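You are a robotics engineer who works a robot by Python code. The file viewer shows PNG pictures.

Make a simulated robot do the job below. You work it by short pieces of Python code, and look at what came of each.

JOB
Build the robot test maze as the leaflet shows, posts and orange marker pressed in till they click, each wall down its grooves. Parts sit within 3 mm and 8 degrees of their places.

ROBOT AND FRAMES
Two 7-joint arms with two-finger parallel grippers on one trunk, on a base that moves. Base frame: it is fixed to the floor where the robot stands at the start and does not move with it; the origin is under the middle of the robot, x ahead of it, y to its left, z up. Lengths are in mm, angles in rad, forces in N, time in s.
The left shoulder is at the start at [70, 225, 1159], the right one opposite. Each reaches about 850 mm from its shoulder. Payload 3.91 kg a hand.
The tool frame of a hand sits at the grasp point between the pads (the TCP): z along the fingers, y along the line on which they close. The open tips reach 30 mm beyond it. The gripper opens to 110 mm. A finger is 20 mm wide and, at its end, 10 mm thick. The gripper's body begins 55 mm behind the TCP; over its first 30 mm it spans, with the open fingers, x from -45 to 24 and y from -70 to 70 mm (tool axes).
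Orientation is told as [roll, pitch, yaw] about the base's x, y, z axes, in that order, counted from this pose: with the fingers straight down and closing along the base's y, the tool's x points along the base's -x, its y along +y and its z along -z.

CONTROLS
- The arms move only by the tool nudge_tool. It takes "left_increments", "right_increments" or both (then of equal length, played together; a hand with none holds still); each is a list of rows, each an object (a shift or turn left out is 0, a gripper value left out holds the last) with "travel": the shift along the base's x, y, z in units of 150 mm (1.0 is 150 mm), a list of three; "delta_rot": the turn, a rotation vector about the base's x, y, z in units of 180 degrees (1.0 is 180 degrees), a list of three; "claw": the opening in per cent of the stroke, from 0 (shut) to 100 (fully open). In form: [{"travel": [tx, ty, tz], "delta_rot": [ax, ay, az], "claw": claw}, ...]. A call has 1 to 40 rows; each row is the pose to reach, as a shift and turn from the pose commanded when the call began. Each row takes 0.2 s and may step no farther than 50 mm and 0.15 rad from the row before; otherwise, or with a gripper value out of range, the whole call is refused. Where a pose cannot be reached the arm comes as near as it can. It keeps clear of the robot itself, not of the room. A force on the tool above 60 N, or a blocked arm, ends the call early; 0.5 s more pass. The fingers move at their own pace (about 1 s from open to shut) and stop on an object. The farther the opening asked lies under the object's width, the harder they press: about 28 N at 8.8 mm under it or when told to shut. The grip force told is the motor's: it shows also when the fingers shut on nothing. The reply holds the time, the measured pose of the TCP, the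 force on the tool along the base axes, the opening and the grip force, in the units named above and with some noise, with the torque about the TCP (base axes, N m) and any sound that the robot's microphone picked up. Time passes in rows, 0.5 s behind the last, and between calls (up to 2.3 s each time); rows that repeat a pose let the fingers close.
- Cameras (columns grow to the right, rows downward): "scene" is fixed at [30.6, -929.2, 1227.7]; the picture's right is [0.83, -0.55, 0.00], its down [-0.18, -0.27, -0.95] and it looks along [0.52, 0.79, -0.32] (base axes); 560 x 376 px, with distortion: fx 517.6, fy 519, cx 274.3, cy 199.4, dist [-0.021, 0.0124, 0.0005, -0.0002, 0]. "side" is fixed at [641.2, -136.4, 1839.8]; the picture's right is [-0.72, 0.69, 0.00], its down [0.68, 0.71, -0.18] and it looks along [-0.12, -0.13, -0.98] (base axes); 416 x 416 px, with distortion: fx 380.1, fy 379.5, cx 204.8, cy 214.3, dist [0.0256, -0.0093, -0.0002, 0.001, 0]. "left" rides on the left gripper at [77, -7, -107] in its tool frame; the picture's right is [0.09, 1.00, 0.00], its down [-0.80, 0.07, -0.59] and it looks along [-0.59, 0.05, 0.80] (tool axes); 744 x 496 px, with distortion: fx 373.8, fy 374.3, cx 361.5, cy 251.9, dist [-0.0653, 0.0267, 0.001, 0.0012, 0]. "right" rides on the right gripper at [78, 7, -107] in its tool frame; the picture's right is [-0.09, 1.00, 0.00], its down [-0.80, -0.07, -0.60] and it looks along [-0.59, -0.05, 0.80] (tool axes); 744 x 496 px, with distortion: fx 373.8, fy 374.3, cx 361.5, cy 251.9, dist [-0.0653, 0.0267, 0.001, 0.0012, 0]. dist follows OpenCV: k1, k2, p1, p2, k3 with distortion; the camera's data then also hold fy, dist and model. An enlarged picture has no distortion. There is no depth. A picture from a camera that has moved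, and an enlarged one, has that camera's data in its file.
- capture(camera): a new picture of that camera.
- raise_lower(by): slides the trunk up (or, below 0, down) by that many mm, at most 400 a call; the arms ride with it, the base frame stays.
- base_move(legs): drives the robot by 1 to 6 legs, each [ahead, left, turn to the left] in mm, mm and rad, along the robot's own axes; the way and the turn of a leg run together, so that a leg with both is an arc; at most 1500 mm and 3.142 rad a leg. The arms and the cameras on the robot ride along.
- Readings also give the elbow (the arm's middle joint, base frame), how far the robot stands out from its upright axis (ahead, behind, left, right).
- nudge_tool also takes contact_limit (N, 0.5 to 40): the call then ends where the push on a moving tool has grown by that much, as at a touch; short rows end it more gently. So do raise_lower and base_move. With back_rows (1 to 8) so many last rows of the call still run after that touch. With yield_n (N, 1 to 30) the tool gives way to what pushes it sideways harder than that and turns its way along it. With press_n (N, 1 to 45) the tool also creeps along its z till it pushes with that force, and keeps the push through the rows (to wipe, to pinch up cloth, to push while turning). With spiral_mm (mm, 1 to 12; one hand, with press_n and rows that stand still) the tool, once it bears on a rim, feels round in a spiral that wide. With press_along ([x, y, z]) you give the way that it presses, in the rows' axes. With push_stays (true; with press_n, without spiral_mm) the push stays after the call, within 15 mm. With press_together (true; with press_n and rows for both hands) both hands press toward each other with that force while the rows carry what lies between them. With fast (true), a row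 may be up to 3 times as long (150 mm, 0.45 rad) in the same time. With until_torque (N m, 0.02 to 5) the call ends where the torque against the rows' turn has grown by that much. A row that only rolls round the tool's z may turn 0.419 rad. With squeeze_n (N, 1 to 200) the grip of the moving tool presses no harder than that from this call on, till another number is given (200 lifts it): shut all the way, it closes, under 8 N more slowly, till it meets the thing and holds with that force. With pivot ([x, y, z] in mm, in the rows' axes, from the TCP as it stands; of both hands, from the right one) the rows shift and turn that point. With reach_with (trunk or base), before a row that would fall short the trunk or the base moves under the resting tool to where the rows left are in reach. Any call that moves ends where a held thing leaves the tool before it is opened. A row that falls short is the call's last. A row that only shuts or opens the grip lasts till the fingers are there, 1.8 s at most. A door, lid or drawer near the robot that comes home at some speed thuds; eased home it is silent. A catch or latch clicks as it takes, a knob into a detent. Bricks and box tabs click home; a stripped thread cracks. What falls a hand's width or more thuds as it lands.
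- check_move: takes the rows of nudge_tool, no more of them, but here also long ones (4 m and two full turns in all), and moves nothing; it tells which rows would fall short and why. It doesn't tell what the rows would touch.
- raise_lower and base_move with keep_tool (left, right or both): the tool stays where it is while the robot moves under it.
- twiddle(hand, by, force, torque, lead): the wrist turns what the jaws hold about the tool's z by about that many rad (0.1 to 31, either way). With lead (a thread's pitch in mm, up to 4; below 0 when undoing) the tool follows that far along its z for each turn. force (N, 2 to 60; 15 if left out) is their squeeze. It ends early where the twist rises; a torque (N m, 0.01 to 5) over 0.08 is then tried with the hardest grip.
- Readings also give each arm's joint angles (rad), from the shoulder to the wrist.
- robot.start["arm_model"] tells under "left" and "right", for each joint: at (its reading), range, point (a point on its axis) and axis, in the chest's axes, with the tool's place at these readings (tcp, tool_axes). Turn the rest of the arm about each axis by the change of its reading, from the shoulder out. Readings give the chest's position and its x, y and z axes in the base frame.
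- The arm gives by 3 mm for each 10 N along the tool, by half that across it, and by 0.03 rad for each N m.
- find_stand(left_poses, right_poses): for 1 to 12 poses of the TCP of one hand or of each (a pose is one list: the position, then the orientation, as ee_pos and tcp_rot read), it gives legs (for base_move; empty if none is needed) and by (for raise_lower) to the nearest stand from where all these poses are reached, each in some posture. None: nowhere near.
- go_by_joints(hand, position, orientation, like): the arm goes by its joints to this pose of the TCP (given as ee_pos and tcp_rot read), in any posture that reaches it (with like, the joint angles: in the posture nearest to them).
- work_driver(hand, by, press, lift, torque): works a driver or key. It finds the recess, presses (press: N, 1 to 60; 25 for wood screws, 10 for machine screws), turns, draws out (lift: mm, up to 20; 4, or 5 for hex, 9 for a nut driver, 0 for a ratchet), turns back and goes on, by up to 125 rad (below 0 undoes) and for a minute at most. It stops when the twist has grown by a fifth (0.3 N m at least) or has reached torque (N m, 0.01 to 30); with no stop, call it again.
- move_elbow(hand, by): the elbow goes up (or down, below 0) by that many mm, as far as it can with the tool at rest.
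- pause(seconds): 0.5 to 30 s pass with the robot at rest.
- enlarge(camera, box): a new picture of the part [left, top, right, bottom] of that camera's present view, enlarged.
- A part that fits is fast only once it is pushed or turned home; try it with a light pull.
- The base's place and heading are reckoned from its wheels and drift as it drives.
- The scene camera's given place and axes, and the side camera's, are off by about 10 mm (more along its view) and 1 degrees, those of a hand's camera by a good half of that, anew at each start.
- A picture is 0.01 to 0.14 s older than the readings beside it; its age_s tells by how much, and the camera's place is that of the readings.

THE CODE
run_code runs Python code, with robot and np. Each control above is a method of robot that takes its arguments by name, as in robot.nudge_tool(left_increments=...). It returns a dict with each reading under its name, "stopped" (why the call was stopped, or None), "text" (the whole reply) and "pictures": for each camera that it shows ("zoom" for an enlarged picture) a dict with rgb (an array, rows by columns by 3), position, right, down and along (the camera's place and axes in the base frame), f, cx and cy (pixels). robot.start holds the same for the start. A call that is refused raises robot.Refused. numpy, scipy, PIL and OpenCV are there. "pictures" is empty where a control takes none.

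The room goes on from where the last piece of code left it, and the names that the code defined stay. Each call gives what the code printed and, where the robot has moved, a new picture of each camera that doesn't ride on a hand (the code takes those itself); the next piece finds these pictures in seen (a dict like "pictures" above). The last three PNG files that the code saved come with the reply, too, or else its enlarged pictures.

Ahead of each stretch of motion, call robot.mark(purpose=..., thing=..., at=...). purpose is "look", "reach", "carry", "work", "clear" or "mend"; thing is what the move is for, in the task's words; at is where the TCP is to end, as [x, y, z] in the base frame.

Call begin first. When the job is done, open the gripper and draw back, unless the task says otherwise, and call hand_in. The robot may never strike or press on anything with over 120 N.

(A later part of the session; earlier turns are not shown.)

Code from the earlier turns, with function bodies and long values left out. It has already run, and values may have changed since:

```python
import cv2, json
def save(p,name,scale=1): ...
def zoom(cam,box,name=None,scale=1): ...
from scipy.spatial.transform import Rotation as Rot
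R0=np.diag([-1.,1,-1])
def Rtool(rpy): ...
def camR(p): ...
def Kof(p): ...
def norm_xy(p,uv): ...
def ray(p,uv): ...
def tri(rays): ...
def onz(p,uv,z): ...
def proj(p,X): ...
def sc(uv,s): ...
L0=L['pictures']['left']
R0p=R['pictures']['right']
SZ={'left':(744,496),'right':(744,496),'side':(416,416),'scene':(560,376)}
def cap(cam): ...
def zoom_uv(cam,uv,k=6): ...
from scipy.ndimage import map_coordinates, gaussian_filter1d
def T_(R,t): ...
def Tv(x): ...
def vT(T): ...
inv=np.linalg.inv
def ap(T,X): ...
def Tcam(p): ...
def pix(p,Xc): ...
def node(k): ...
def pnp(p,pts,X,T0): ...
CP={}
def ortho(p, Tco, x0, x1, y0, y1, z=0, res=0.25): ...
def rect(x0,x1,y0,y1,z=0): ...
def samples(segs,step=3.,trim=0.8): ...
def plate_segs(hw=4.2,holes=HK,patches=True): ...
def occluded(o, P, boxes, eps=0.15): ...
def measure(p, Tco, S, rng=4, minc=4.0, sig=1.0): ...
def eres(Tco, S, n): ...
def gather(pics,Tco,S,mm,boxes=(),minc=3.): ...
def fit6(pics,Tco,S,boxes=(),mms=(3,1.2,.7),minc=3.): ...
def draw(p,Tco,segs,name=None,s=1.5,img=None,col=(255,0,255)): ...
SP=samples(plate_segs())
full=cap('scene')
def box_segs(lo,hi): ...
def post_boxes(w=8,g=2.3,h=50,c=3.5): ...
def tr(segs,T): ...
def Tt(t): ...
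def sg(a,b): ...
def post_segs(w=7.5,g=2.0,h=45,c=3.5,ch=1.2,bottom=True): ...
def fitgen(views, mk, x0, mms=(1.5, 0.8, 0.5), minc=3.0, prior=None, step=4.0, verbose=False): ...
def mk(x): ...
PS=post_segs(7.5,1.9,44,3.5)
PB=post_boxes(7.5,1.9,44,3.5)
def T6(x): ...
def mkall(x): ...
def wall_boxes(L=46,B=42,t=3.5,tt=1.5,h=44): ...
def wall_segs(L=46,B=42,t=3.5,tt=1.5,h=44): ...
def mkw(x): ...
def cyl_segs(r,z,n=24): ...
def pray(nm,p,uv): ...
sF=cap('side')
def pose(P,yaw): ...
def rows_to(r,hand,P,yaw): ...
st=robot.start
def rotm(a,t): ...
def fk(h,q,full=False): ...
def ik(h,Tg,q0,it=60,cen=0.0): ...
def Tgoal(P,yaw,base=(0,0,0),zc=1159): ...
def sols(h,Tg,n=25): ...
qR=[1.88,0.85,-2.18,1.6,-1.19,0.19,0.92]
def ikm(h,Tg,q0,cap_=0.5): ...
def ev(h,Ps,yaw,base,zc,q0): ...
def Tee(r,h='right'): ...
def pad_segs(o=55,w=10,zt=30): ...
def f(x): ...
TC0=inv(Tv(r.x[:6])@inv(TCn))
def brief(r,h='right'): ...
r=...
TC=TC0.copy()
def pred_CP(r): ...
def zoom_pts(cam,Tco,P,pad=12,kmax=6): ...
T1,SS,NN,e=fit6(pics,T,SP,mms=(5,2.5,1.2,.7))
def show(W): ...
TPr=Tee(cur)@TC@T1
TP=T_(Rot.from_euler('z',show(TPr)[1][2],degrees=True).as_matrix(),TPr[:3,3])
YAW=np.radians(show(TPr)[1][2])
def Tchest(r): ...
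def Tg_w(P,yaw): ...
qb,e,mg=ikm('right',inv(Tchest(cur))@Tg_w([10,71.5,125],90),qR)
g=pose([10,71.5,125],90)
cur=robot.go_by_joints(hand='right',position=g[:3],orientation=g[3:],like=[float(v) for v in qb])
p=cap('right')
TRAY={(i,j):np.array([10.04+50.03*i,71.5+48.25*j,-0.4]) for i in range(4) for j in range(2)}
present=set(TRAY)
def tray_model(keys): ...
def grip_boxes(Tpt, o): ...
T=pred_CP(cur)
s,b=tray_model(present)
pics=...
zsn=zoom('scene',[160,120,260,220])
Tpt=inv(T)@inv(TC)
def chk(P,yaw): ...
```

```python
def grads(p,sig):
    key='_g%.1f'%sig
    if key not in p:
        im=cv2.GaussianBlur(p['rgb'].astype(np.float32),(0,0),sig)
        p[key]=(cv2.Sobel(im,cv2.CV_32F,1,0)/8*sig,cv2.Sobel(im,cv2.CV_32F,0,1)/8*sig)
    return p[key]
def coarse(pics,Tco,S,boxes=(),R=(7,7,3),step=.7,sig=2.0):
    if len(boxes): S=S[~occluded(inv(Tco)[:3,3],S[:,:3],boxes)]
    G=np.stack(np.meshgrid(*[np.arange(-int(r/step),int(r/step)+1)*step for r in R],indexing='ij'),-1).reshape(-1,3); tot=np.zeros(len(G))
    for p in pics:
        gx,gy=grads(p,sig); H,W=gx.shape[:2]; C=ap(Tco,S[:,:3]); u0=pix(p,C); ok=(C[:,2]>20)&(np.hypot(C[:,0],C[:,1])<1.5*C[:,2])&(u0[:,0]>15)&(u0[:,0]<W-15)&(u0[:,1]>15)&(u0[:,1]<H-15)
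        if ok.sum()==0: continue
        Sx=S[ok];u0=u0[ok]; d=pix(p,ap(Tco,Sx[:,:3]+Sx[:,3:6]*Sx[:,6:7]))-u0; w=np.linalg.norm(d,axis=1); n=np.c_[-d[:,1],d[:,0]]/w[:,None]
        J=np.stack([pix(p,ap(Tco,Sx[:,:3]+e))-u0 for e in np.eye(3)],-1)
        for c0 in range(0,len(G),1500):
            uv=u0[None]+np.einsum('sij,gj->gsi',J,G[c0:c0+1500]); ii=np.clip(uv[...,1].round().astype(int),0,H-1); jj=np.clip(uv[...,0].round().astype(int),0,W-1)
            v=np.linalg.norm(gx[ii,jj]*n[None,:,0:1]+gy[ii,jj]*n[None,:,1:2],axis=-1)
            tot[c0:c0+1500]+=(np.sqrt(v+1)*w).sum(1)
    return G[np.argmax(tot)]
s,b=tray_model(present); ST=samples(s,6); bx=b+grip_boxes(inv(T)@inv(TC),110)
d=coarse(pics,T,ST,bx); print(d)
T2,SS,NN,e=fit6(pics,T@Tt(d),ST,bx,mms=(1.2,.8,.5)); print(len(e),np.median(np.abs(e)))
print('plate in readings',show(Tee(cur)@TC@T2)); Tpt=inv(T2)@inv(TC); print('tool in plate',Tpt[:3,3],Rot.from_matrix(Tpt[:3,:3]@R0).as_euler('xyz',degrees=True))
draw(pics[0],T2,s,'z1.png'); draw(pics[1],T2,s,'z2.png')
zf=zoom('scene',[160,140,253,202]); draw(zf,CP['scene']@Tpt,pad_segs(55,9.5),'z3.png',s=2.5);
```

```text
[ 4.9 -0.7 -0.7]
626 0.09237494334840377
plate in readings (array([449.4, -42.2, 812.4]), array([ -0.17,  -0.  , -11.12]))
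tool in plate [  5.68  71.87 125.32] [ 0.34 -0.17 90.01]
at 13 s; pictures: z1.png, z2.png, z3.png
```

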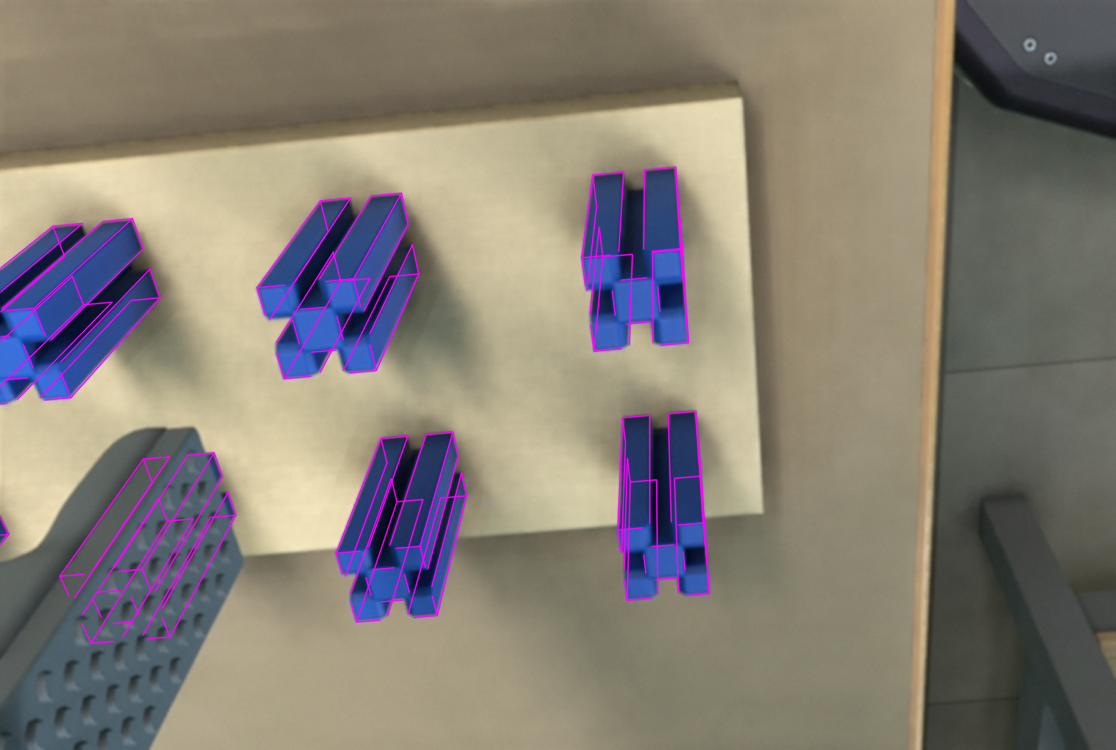

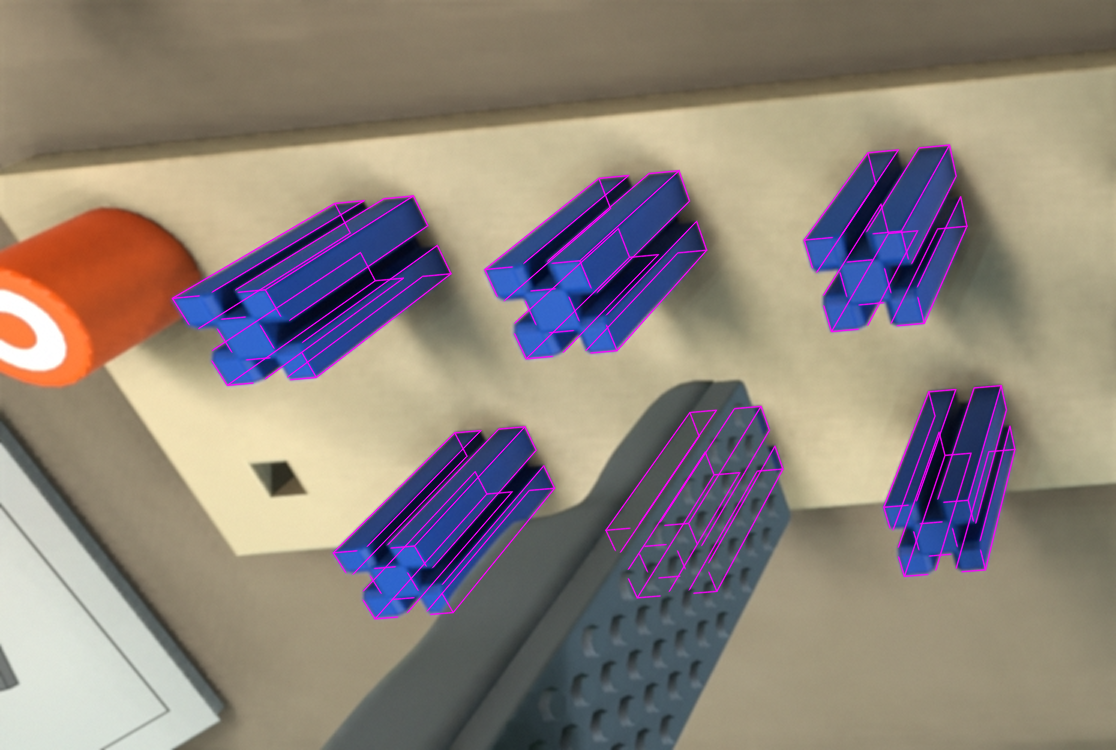

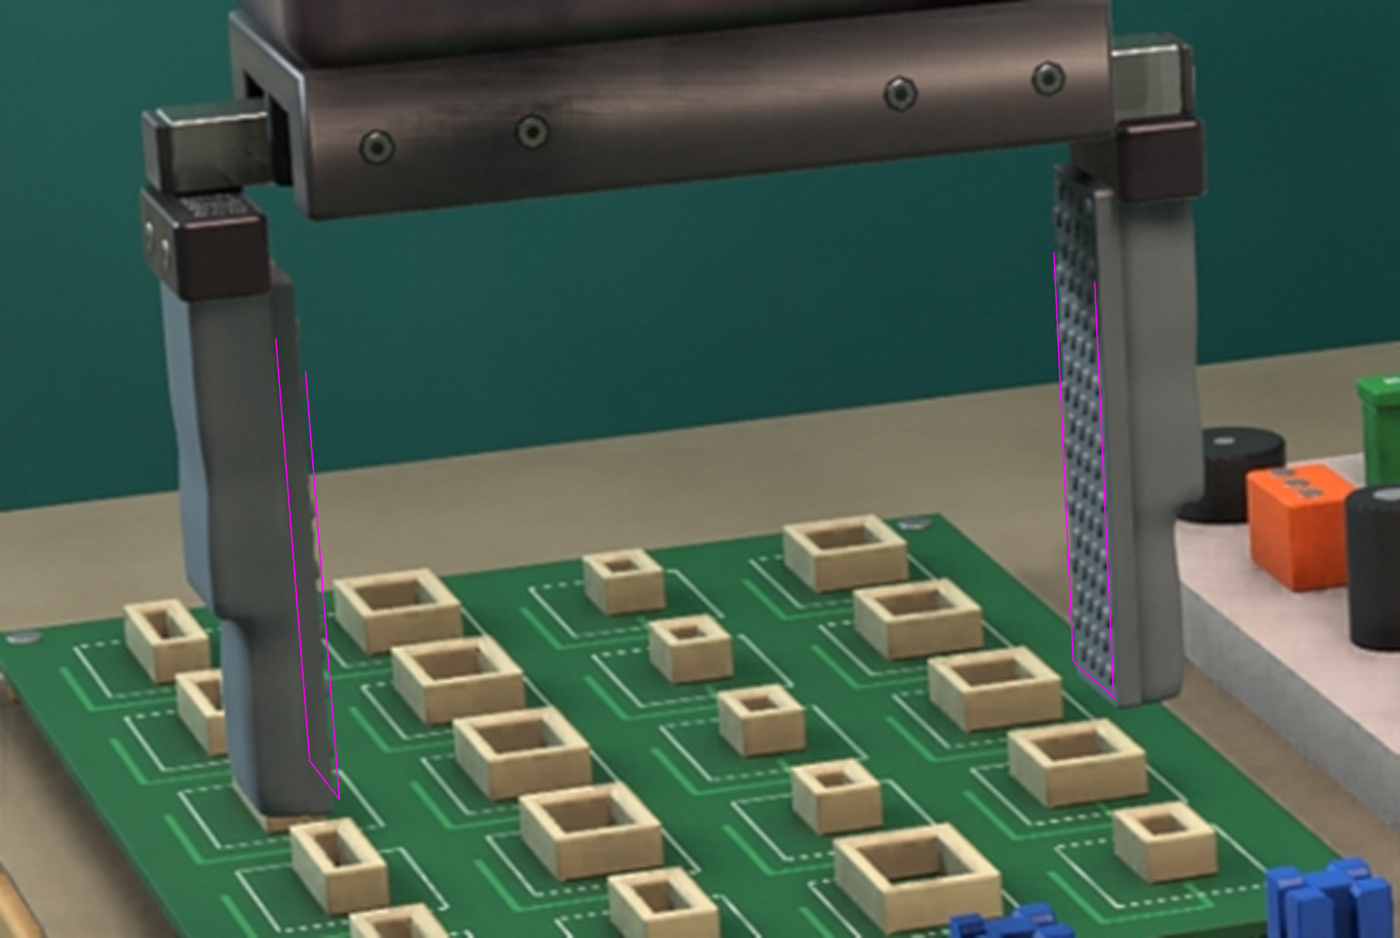

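```python
TC=TC0.copy(); TC[:3,3]=(TC0[:3,3]-[0,0,30])*1.012+[0,0,30]; print(TC[:3,3])
RP=Rot.from_euler('z',-11.12,degrees=True).as_matrix()
def Tp(P,yaw=90,rx=0,ry=0): return T_(Rot.from_euler('xyz',[rx,ry,0],degrees=True).as_matrix()@Rtool([0,0,np.radians(yaw)]),P)
def eul(T):
    M=T[:3,:3]@R0; yaw=np.degrees(np.arctan2(M[1,0],M[0,0])); yaw=yaw+360 if yaw<-90 else yaw
    rv=Rot.from_matrix(M@Rot.from_euler('z',-yaw,degrees=True).as_matrix()).as_rotvec(degrees=True)
    return np.r_[T[:3,3],rv[:2],yaw+rv[2]]
class S_: pass
G=S_(); G.cmd=T_(Rtool(g[3:]),g[:3]); G.true=inv(T2)@inv(TC); G.log=[]; G.cur=cur
def rows_for(poses,claws=None):
    # poses: wanted true tool poses in the plate frame; rows are relative to the present one
    rows=[]
    for i,Tq in enumerate(poses):
        d=RP@(Tq[:3,3]-G.true[:3,3]); rv=RP@Rot.from_matrix(Tq[:3,:3]@G.true[:3,:3].T).as_rotvec()
        row={'travel':[float(v) for v in d/150],'delta_rot':[float(v) for v in rv/np.pi]}
        if claws is not None and claws[i] is not None: row['claw']=float(claws[i])/110*100
        rows.append(row)
    return rows
def path(way,vmax=45.,acc=16.,rad=25.,rot_span=(0,1),wmax=0.135,nmin=1):
    # way: points, the last entry a pose; rounded corners, eased speed (mm per row)
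    Tend=way[-1]; P=[G.true[:3,3]]+[np.array(w,float) for w in way[:-1]]+[Tend[:3,3]]; pts=[P[0]]
    for i in range(1,len(P)-1):
        a,b,c=P[i-1],P[i],P[i+1]; r1=min(rad,np.linalg.norm(b-a)*(.5 if i>1 else .9)); r2=min(rad,np.linalg.norm(c-b)*(.5 if i<len(P)-2 else .9))
        u=b+(a-b)/np.linalg.norm(b-a)*r1; v=b+(c-b)/np.linalg.norm(c-b)*r2
        pts+=[(1-t)**2*u+2*t*(1-t)*b+t*t*v for t in np.linspace(0,1,12)]
    pts=np.array(pts+[P[-1]]); L=np.r_[0,np.cumsum(np.linalg.norm(np.diff(pts,axis=0),axis=1)+1e-9)]
    ss=np.linspace(0,L[-1],600); X=np.c_[[np.interp(ss,L,pts[:,k]) for k in range(3)]].T; ds=ss[1]
    rv=Rot.from_matrix(Tend[:3,:3]@G.true[:3,:3].T).as_rotvec(); ang=np.linalg.norm(rv)
    a0,a1=rot_span; fr=np.clip((ss/L[-1]-a0)/(a1-a0),0,1)
    v=np.full(600,vmax)
    tg=np.gradient(X,axis=0); tg/=np.linalg.norm(tg,axis=1)[:,None]; kap=gaussian_filter1d(np.linalg.norm(np.gradient(tg,axis=0),axis=1)/ds,3)
    v=np.minimum(v,np.sqrt(acc*1.2/np.maximum(kap,1e-6))); v=np.minimum(v,wmax/np.maximum(np.gradient(fr)/ds*ang,1e-9)); v[0]=v[-1]=0
    for i in range(1,600): v[i]=min(v[i],np.sqrt(v[i-1]**2+2*acc*ds))
    for i in range(598,-1,-1): v[i]=min(v[i],np.sqrt(v[i+1]**2+2*acc*.7*ds))
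    tt=np.r_[0,np.cumsum(2*ds/(v[1:]+v[:-1]))]; n=max(nmin,int(np.ceil(tt[-1]))); out=[]
    for t in np.arange(1,n+1)/n*tt[-1]:
        s=np.interp(t,tt,ss); out.append(T_(Rot.from_rotvec(rv*np.interp(s,ss,fr)).as_matrix()@G.true[:3,:3],[np.interp(s,ss,X[:,k]) for k in range(3)]))
    return out
def run(poses,claws=None,quiet=False,**kw):
    if claws is not None and np.isscalar(claws): claws=[claws]*len(poses)
    rows=rows_for(poses,claws); r=robot.nudge_tool(right_increments=rows,**kw); G.prev=G.cur; G.cur=r
    if r['stopped'] or 'press_n' in kw or 'yield_n' in kw:
        A=Tee(G.prev);Bq=Tee(r); G.true=T_(RP.T@Bq[:3,:3]@A[:3,:3].T@RP@G.true[:3,:3],G.true[:3,3]+RP.T@(Bq[:3,3]-A[:3,3])); G.cmd=Bq.copy()
    else:
        G.cmd=T_(Rot.from_rotvec(np.array(rows[-1]['delta_rot'])*np.pi).as_matrix()@G.cmd[:3,:3],G.cmd[:3,3]+np.array(rows[-1]['travel'])*150); G.true=poses[-1].copy()
    if not quiet: brief(r)
    return r
def base_of(P): return [float(v) for v in G.cmd[:3,3]+RP@(np.array(P,float)-G.true[:3,3])]
print(eul(G.true))
ps_=path([Tp([10.04,71.5,82])],nmin=5)
r=run(ps_,claws=30); print(G.cmd[:3,3]); print(r.keys(), r['pictures'].keys())
```

```text
[  69.24    5.07 -101.1 ]
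[  5.73  72.7  123.76   0.17   0.34  90.01]
t 14.6 stop None pos [473.4, 26.1, 895.1] rot [-0.003, 0.004, 1.377] F [-0.3, -0.2, 0.7] Tq [-0.01, -0.01, -0.01] open 30.1 grip 0.0 q [ 1.73  0.04 -2.12  1.81 -1.02  0.02  1.93] chest [115.7, 6.2, 1276.4]
    right joints allow a turn about the tool's z of: [1.222, -2.793]
[472.45  25.77 895.5 ]
dict_keys(['stopped', 'text', 'time_s', 'left_ee_pos', 'left_tcp_rot', 'left_wrist_force', 'left_wrist_torque', 'left_opening', 'left_gripper_force', 'left_joint angles', 'left_elbow', 'right_ee_pos', 'right_tcp_rot', 'right_wrist_force', 'right_wrist_torque', 'right_opening', 'right_gripper_force', 'right_joint angles', 'right_elbow', "right joints allow a turn about the tool's z of", 'trunk travel left (down, up)', 'robot x, y, heading', 'stands out', 'chest position', 'chest axes', 'pictures']) dict_keys([])
at 15 s; pictures: scene, side
```

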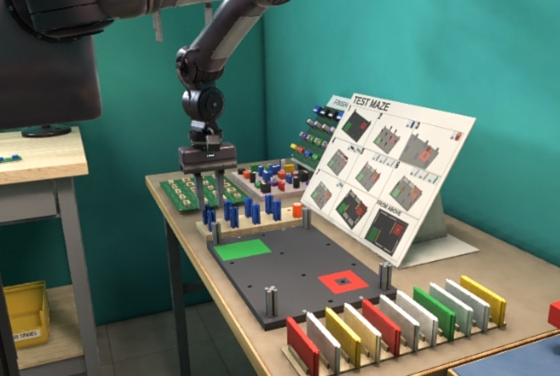

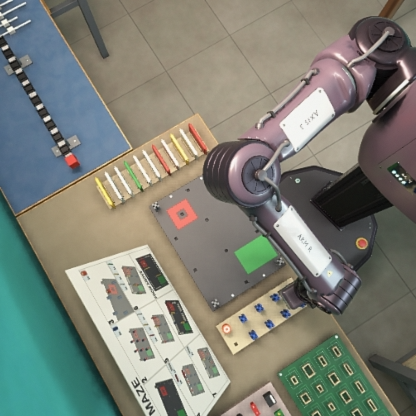

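```python
def brief(r,h='right'):
    print('t',r['time_s'],'stop',r['stopped'],'pos',r[h+'_ee_pos'],'rot',r[h+'_tcp_rot'],'F',r[h+'_wrist_force'],'Tq',r[h+'_wrist_torque'],'open',r[h+'_opening'],'grip',r[h+'_gripper_force'],'chest z',r['chest position'][2])
    extra=[l for l in r['text'].split('\n') if not any(l.startswith(k) for k in ('time_s','left_','right_','trunk travel','robot x','stands out','chest ','right joints allow','left joints allow'))]
    if extra: print('   ',' | '.join(extra))
T=inv(G.true@TC)
s,b=tray_model(present); ST=samples(s,6); bx=b+grip_boxes(G.true,30)
pics=[zoom_pts('right',T,[[-10,50,0],[70,50,0],[70,140,44],[-10,140,44]],pad=20),zoom_pts('right',T,[[90,50,0],[170,50,0],[170,140,44],[90,140,44]],pad=20)]
d=coarse(pics,T,ST,bx,R=(3,3,3),step=.5); print(d)
T2,SS,NN,e=fit6(pics,T@Tt(d),ST,bx,mms=(1.0,.7,.5)); print(len(e),np.median(np.abs(e)))
Tpt=inv(T2)@inv(TC); print('expected',eul(G.true),'seen',eul(Tpt),'plate in readings',show(Tee(G.cur)@inv(Tpt)))
draw(pics[0],T2,s+tr(pad_segs(15.6,9.6),Tpt),'z1.png')
zf=zoom('scene',[170,170,263,232]); draw(zf,CP['scene']@Tpt,pad_segs(15.6,9.6),'z3.png',s=2.5);
```

```text
[ 0.   0.  -1.5]
519 0.09347523861123812
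expected [10.04 71.5  82.   -0.   -0.   90.  ] seen [ 9.87 71.71 82.57  0.05 -0.3  90.  ] plate in readings (array([449.65, -42.72, 812.9 ]), array([ -0.28,   0.13, -11.1 ]))
at 15 s; pictures: z1.png, z3.png
```

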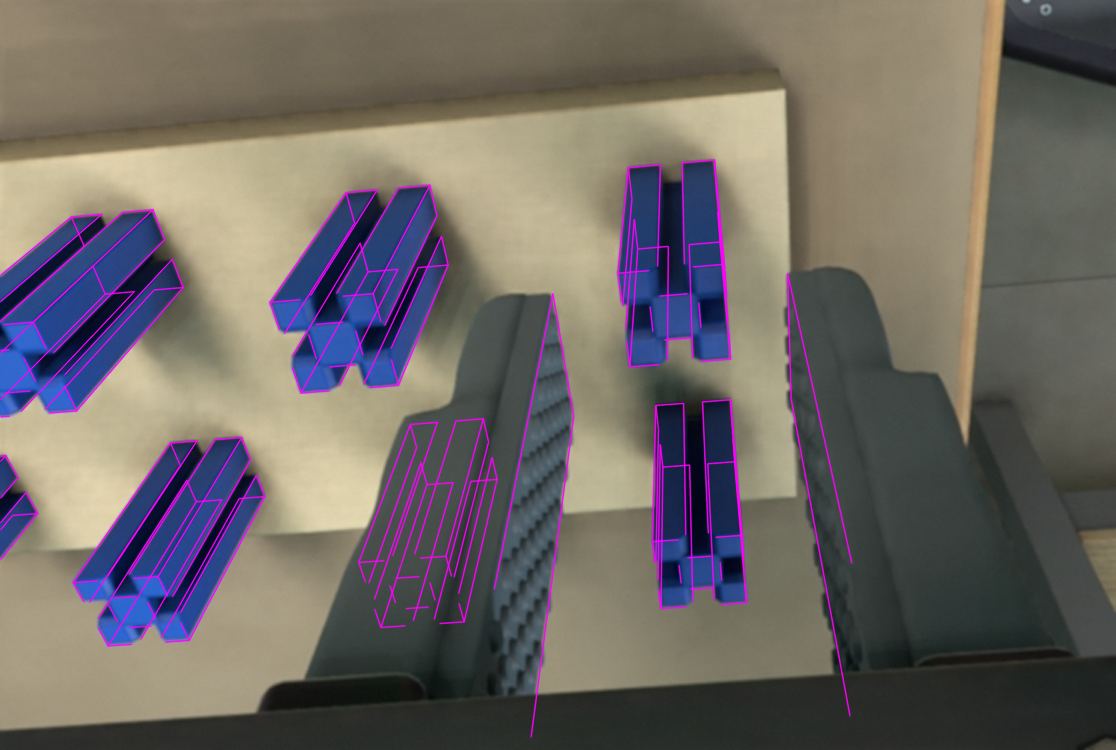

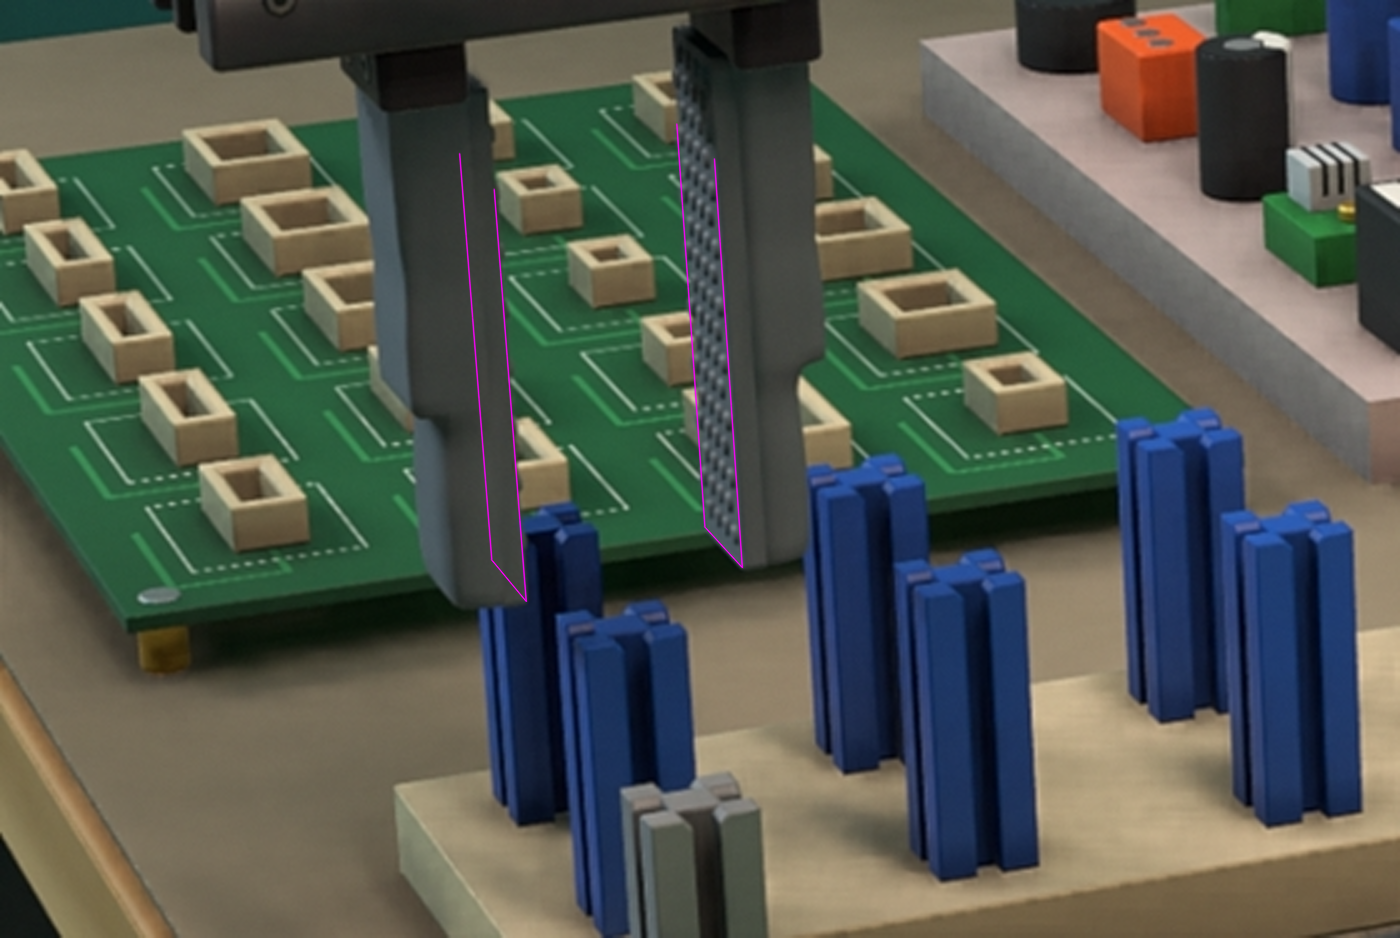

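```python
G.true=Tp(Tpt[:3,3])
ps_=path([Tp([10.04,71.5,42])]); 
r=run(ps_+[ps_[-1]],claws=[30]*len(ps_)+[0])
T=inv(G.true@TC); s,b=tray_model(present-{(0,0)}); ST=samples(s,6)
pics=[zoom_pts('right',T,[[-10,50,0],[70,50,0],[70,140,44],[-10,140,44]],pad=20)]
draw(pics[0],T,s+tr(PS,Tt(TRAY[0,0])),'z1.png'); save(cap('right'),'z2.png',1.5)
zf=zoom('scene',[170,175,263,237]); draw(zf,CP['scene'],tr(PS,Tt(TRAY[0,0])),'z3.png',s=2.5);
```

```text
t 16.6 stop None pos [473.0, 25.0, 854.8] rot [-0.003, 0.006, 1.377] F [1.0, 0.2, 0.0] Tq [-0.02, 0.02, -0.01] open 14.6 grip 28.2 chest z 1276.8
at 17 s; pictures: scene, side, z1.png, z2.png, z3.png
```

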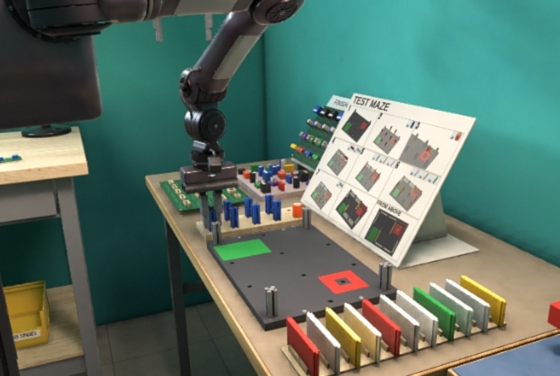

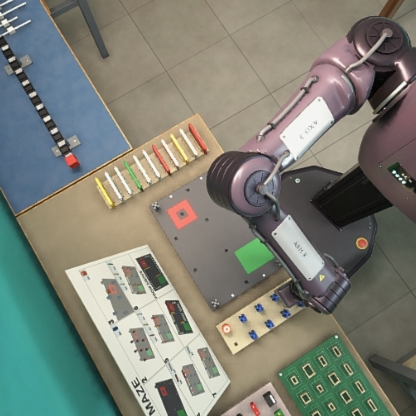

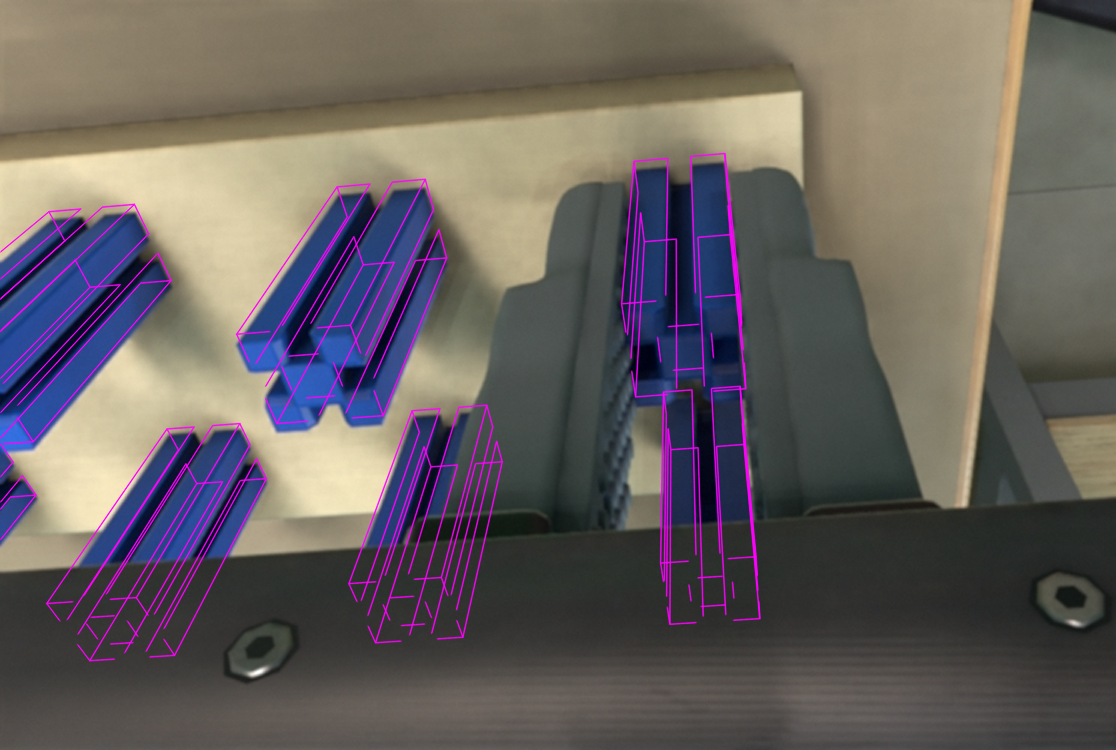

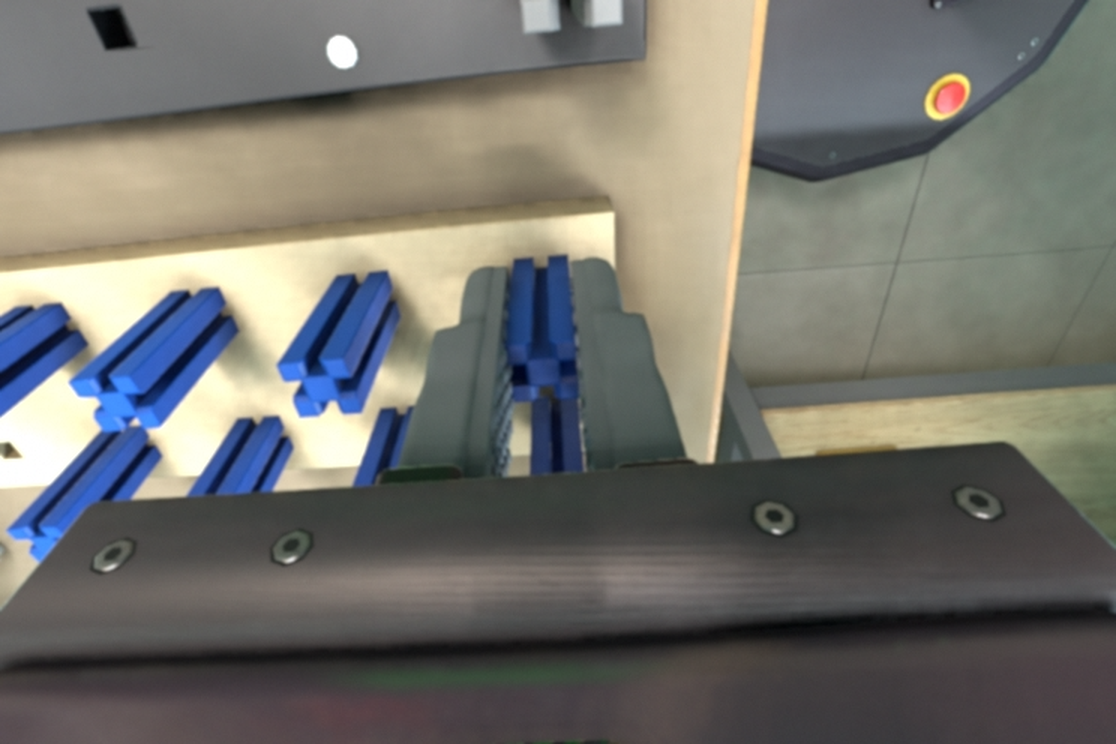

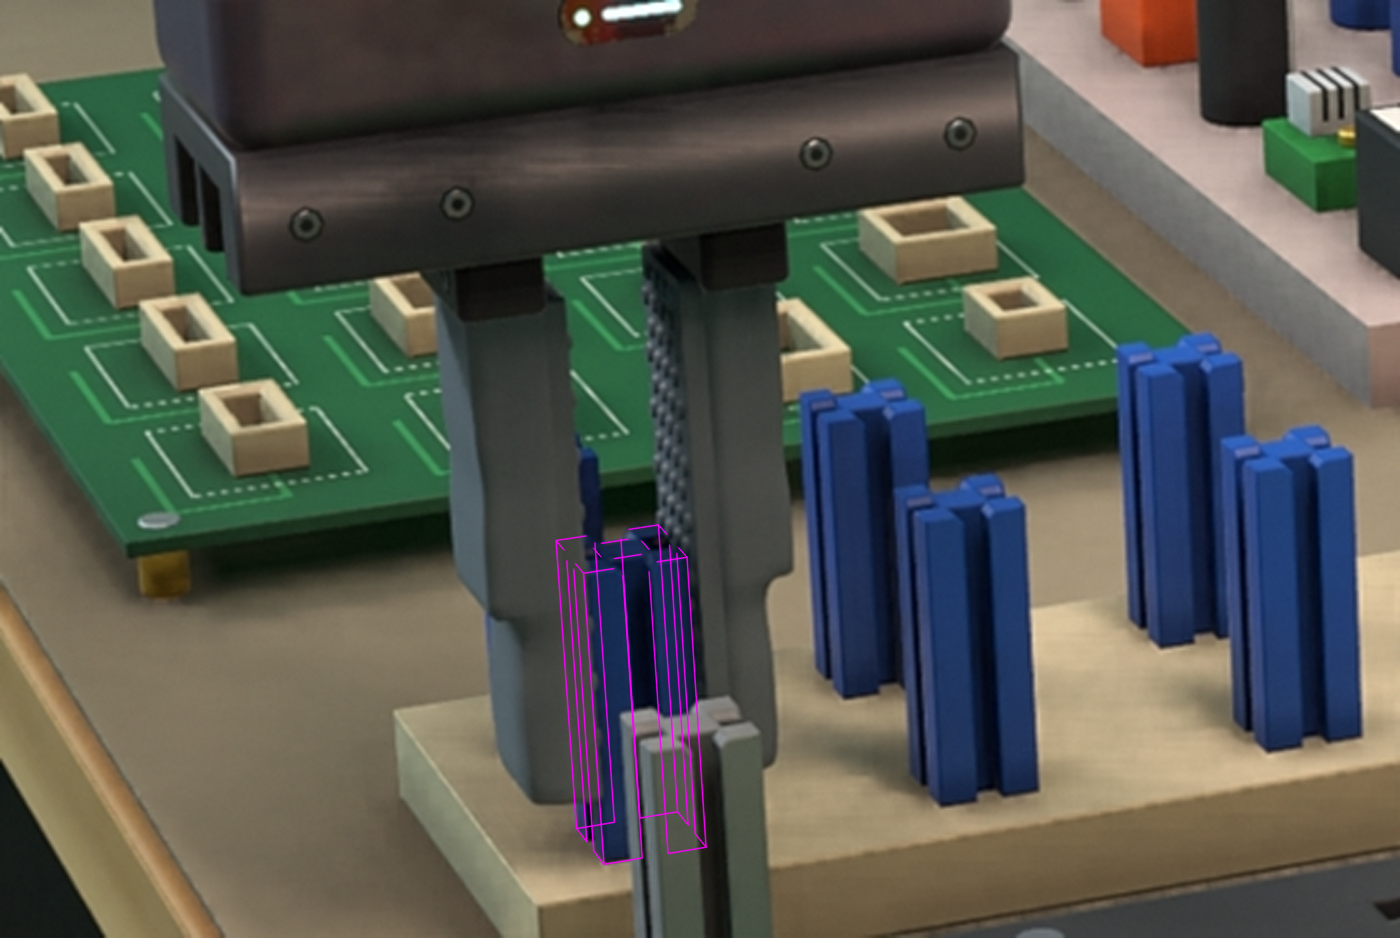

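```python
bx=b+grip_boxes(G.true,15)+[(Tt(TRAY[0,0]),lo,hi) for lo,hi in PB]
pics.append(zoom_pts('right',T,[[90,50,0],[170,50,0],[170,100,44],[90,100,44]],pad=20))
d=coarse(pics,T,ST,bx,R=(3,3,3),step=.5); print(d)
T2,SS,NN,e=fit6(pics,T@Tt(d),ST,bx,mms=(1.0,.7,.5)); print(len(e),np.median(np.abs(e)))
Tpt=inv(T2)@inv(TC); print('expected',eul(G.true),'seen',eul(Tpt),'plate in readings',show(Tee(G.cur)@inv(Tpt)))
held=inv(Tpt)@Tt(TRAY[0,0]); print('post in tool',held[:3,3])
G.true=Tp(Tpt[:3,3]); present.discard((0,0))
robot.mark(purpose='carry',thing='blue post to its hole',at=base_of([0,-100,42]))
P=G.true[:3,3].copy()
r=run([Tp(P+[0,0,z]) for z in (3,8,13,18)],contact_limit=15)
zf=zoom('scene',[170,175,263,237],'z3.png',2.5)
```

```text
[0.  1.  0.5]
247 0.08613158674022461
expected [10.04 71.5  42.    0.    0.   90.  ] seen [ 9.89 70.45 41.09 -0.19 -0.24 89.98] plate in readings (array([449.68, -42.33, 813.9 ]), array([ -0.15,   0.07, -11.09]))
post in tool [-1.19  0.02 41.49]
t 17.8 stop None pos [471.8, 25.0, 872.4] rot [-0.003, 0.006, 1.377] F [-0.1, 0.6, -0.4] Tq [-0.02, 0.01, 0.01] open 14.6 grip 28.6 chest z 1276.8
at 18 s; pictures: scene, side, z3.png
```

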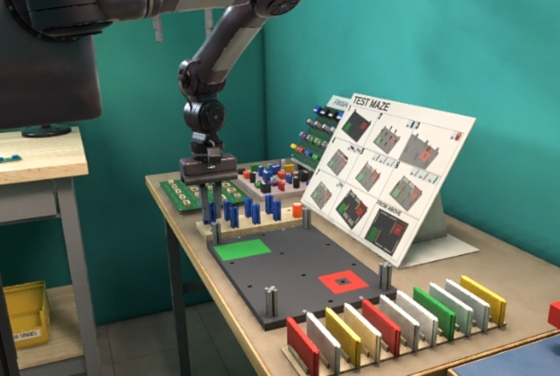

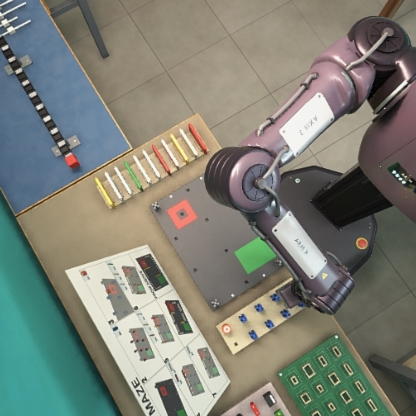

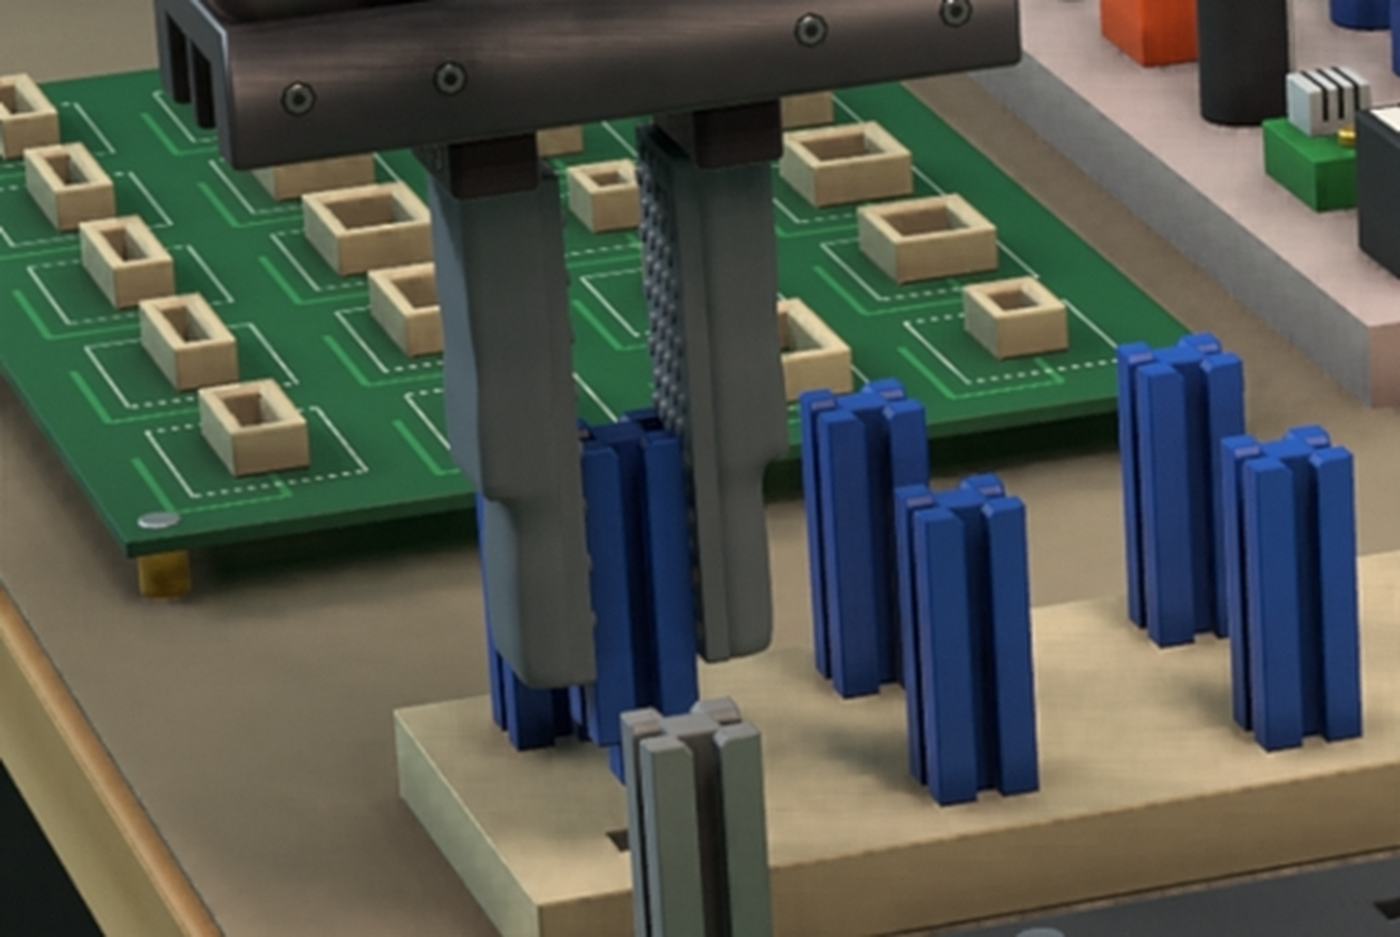

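```python
def tool_for(Pobj,heldP,yaw=90):
    T=Tp([0,0,0],yaw); return Tp(np.array(Pobj,float)-T[:3,:3]@heldP,yaw)
heldP=held[:3,3].copy()
goal=tool_for(node((1,0))+[0,0,15],heldP); P=G.true[:3,3]
ps_=path([[P[0],P[1],112],[goal[0,3],goal[1,3],112],goal],rad=40); print(len(ps_))
r=run(ps_)
T=inv(G.true@TC); p=cap('right'); draw(p,T,plate_segs()+tr(PS,G.true@held),'z1.png')
ph=zoom_pts('right',T,[[-20,-125,0],[20,-125,0],[20,-90,60],[-20,-90,60]],pad=10); draw(ph,T,plate_segs()+tr(PS,G.true@held),'z2.png')
zf=zoom_pts('scene',CP['scene'],[node((1,0))+[0,0,25]]); save(zf,'z3.png',2.5)
```

```text
12
t 20.5 stop None pos [430.4, -140.3, 869.8] rot [-0.003, 0.006, 1.377] F [0.9, -0.1, -0.5] Tq [0.05, 0.01, -0.02] open 14.6 grip 28.0 chest z 1277.3
at 21 s; pictures: scene, side, z1.png, z2.png, z3.png
```

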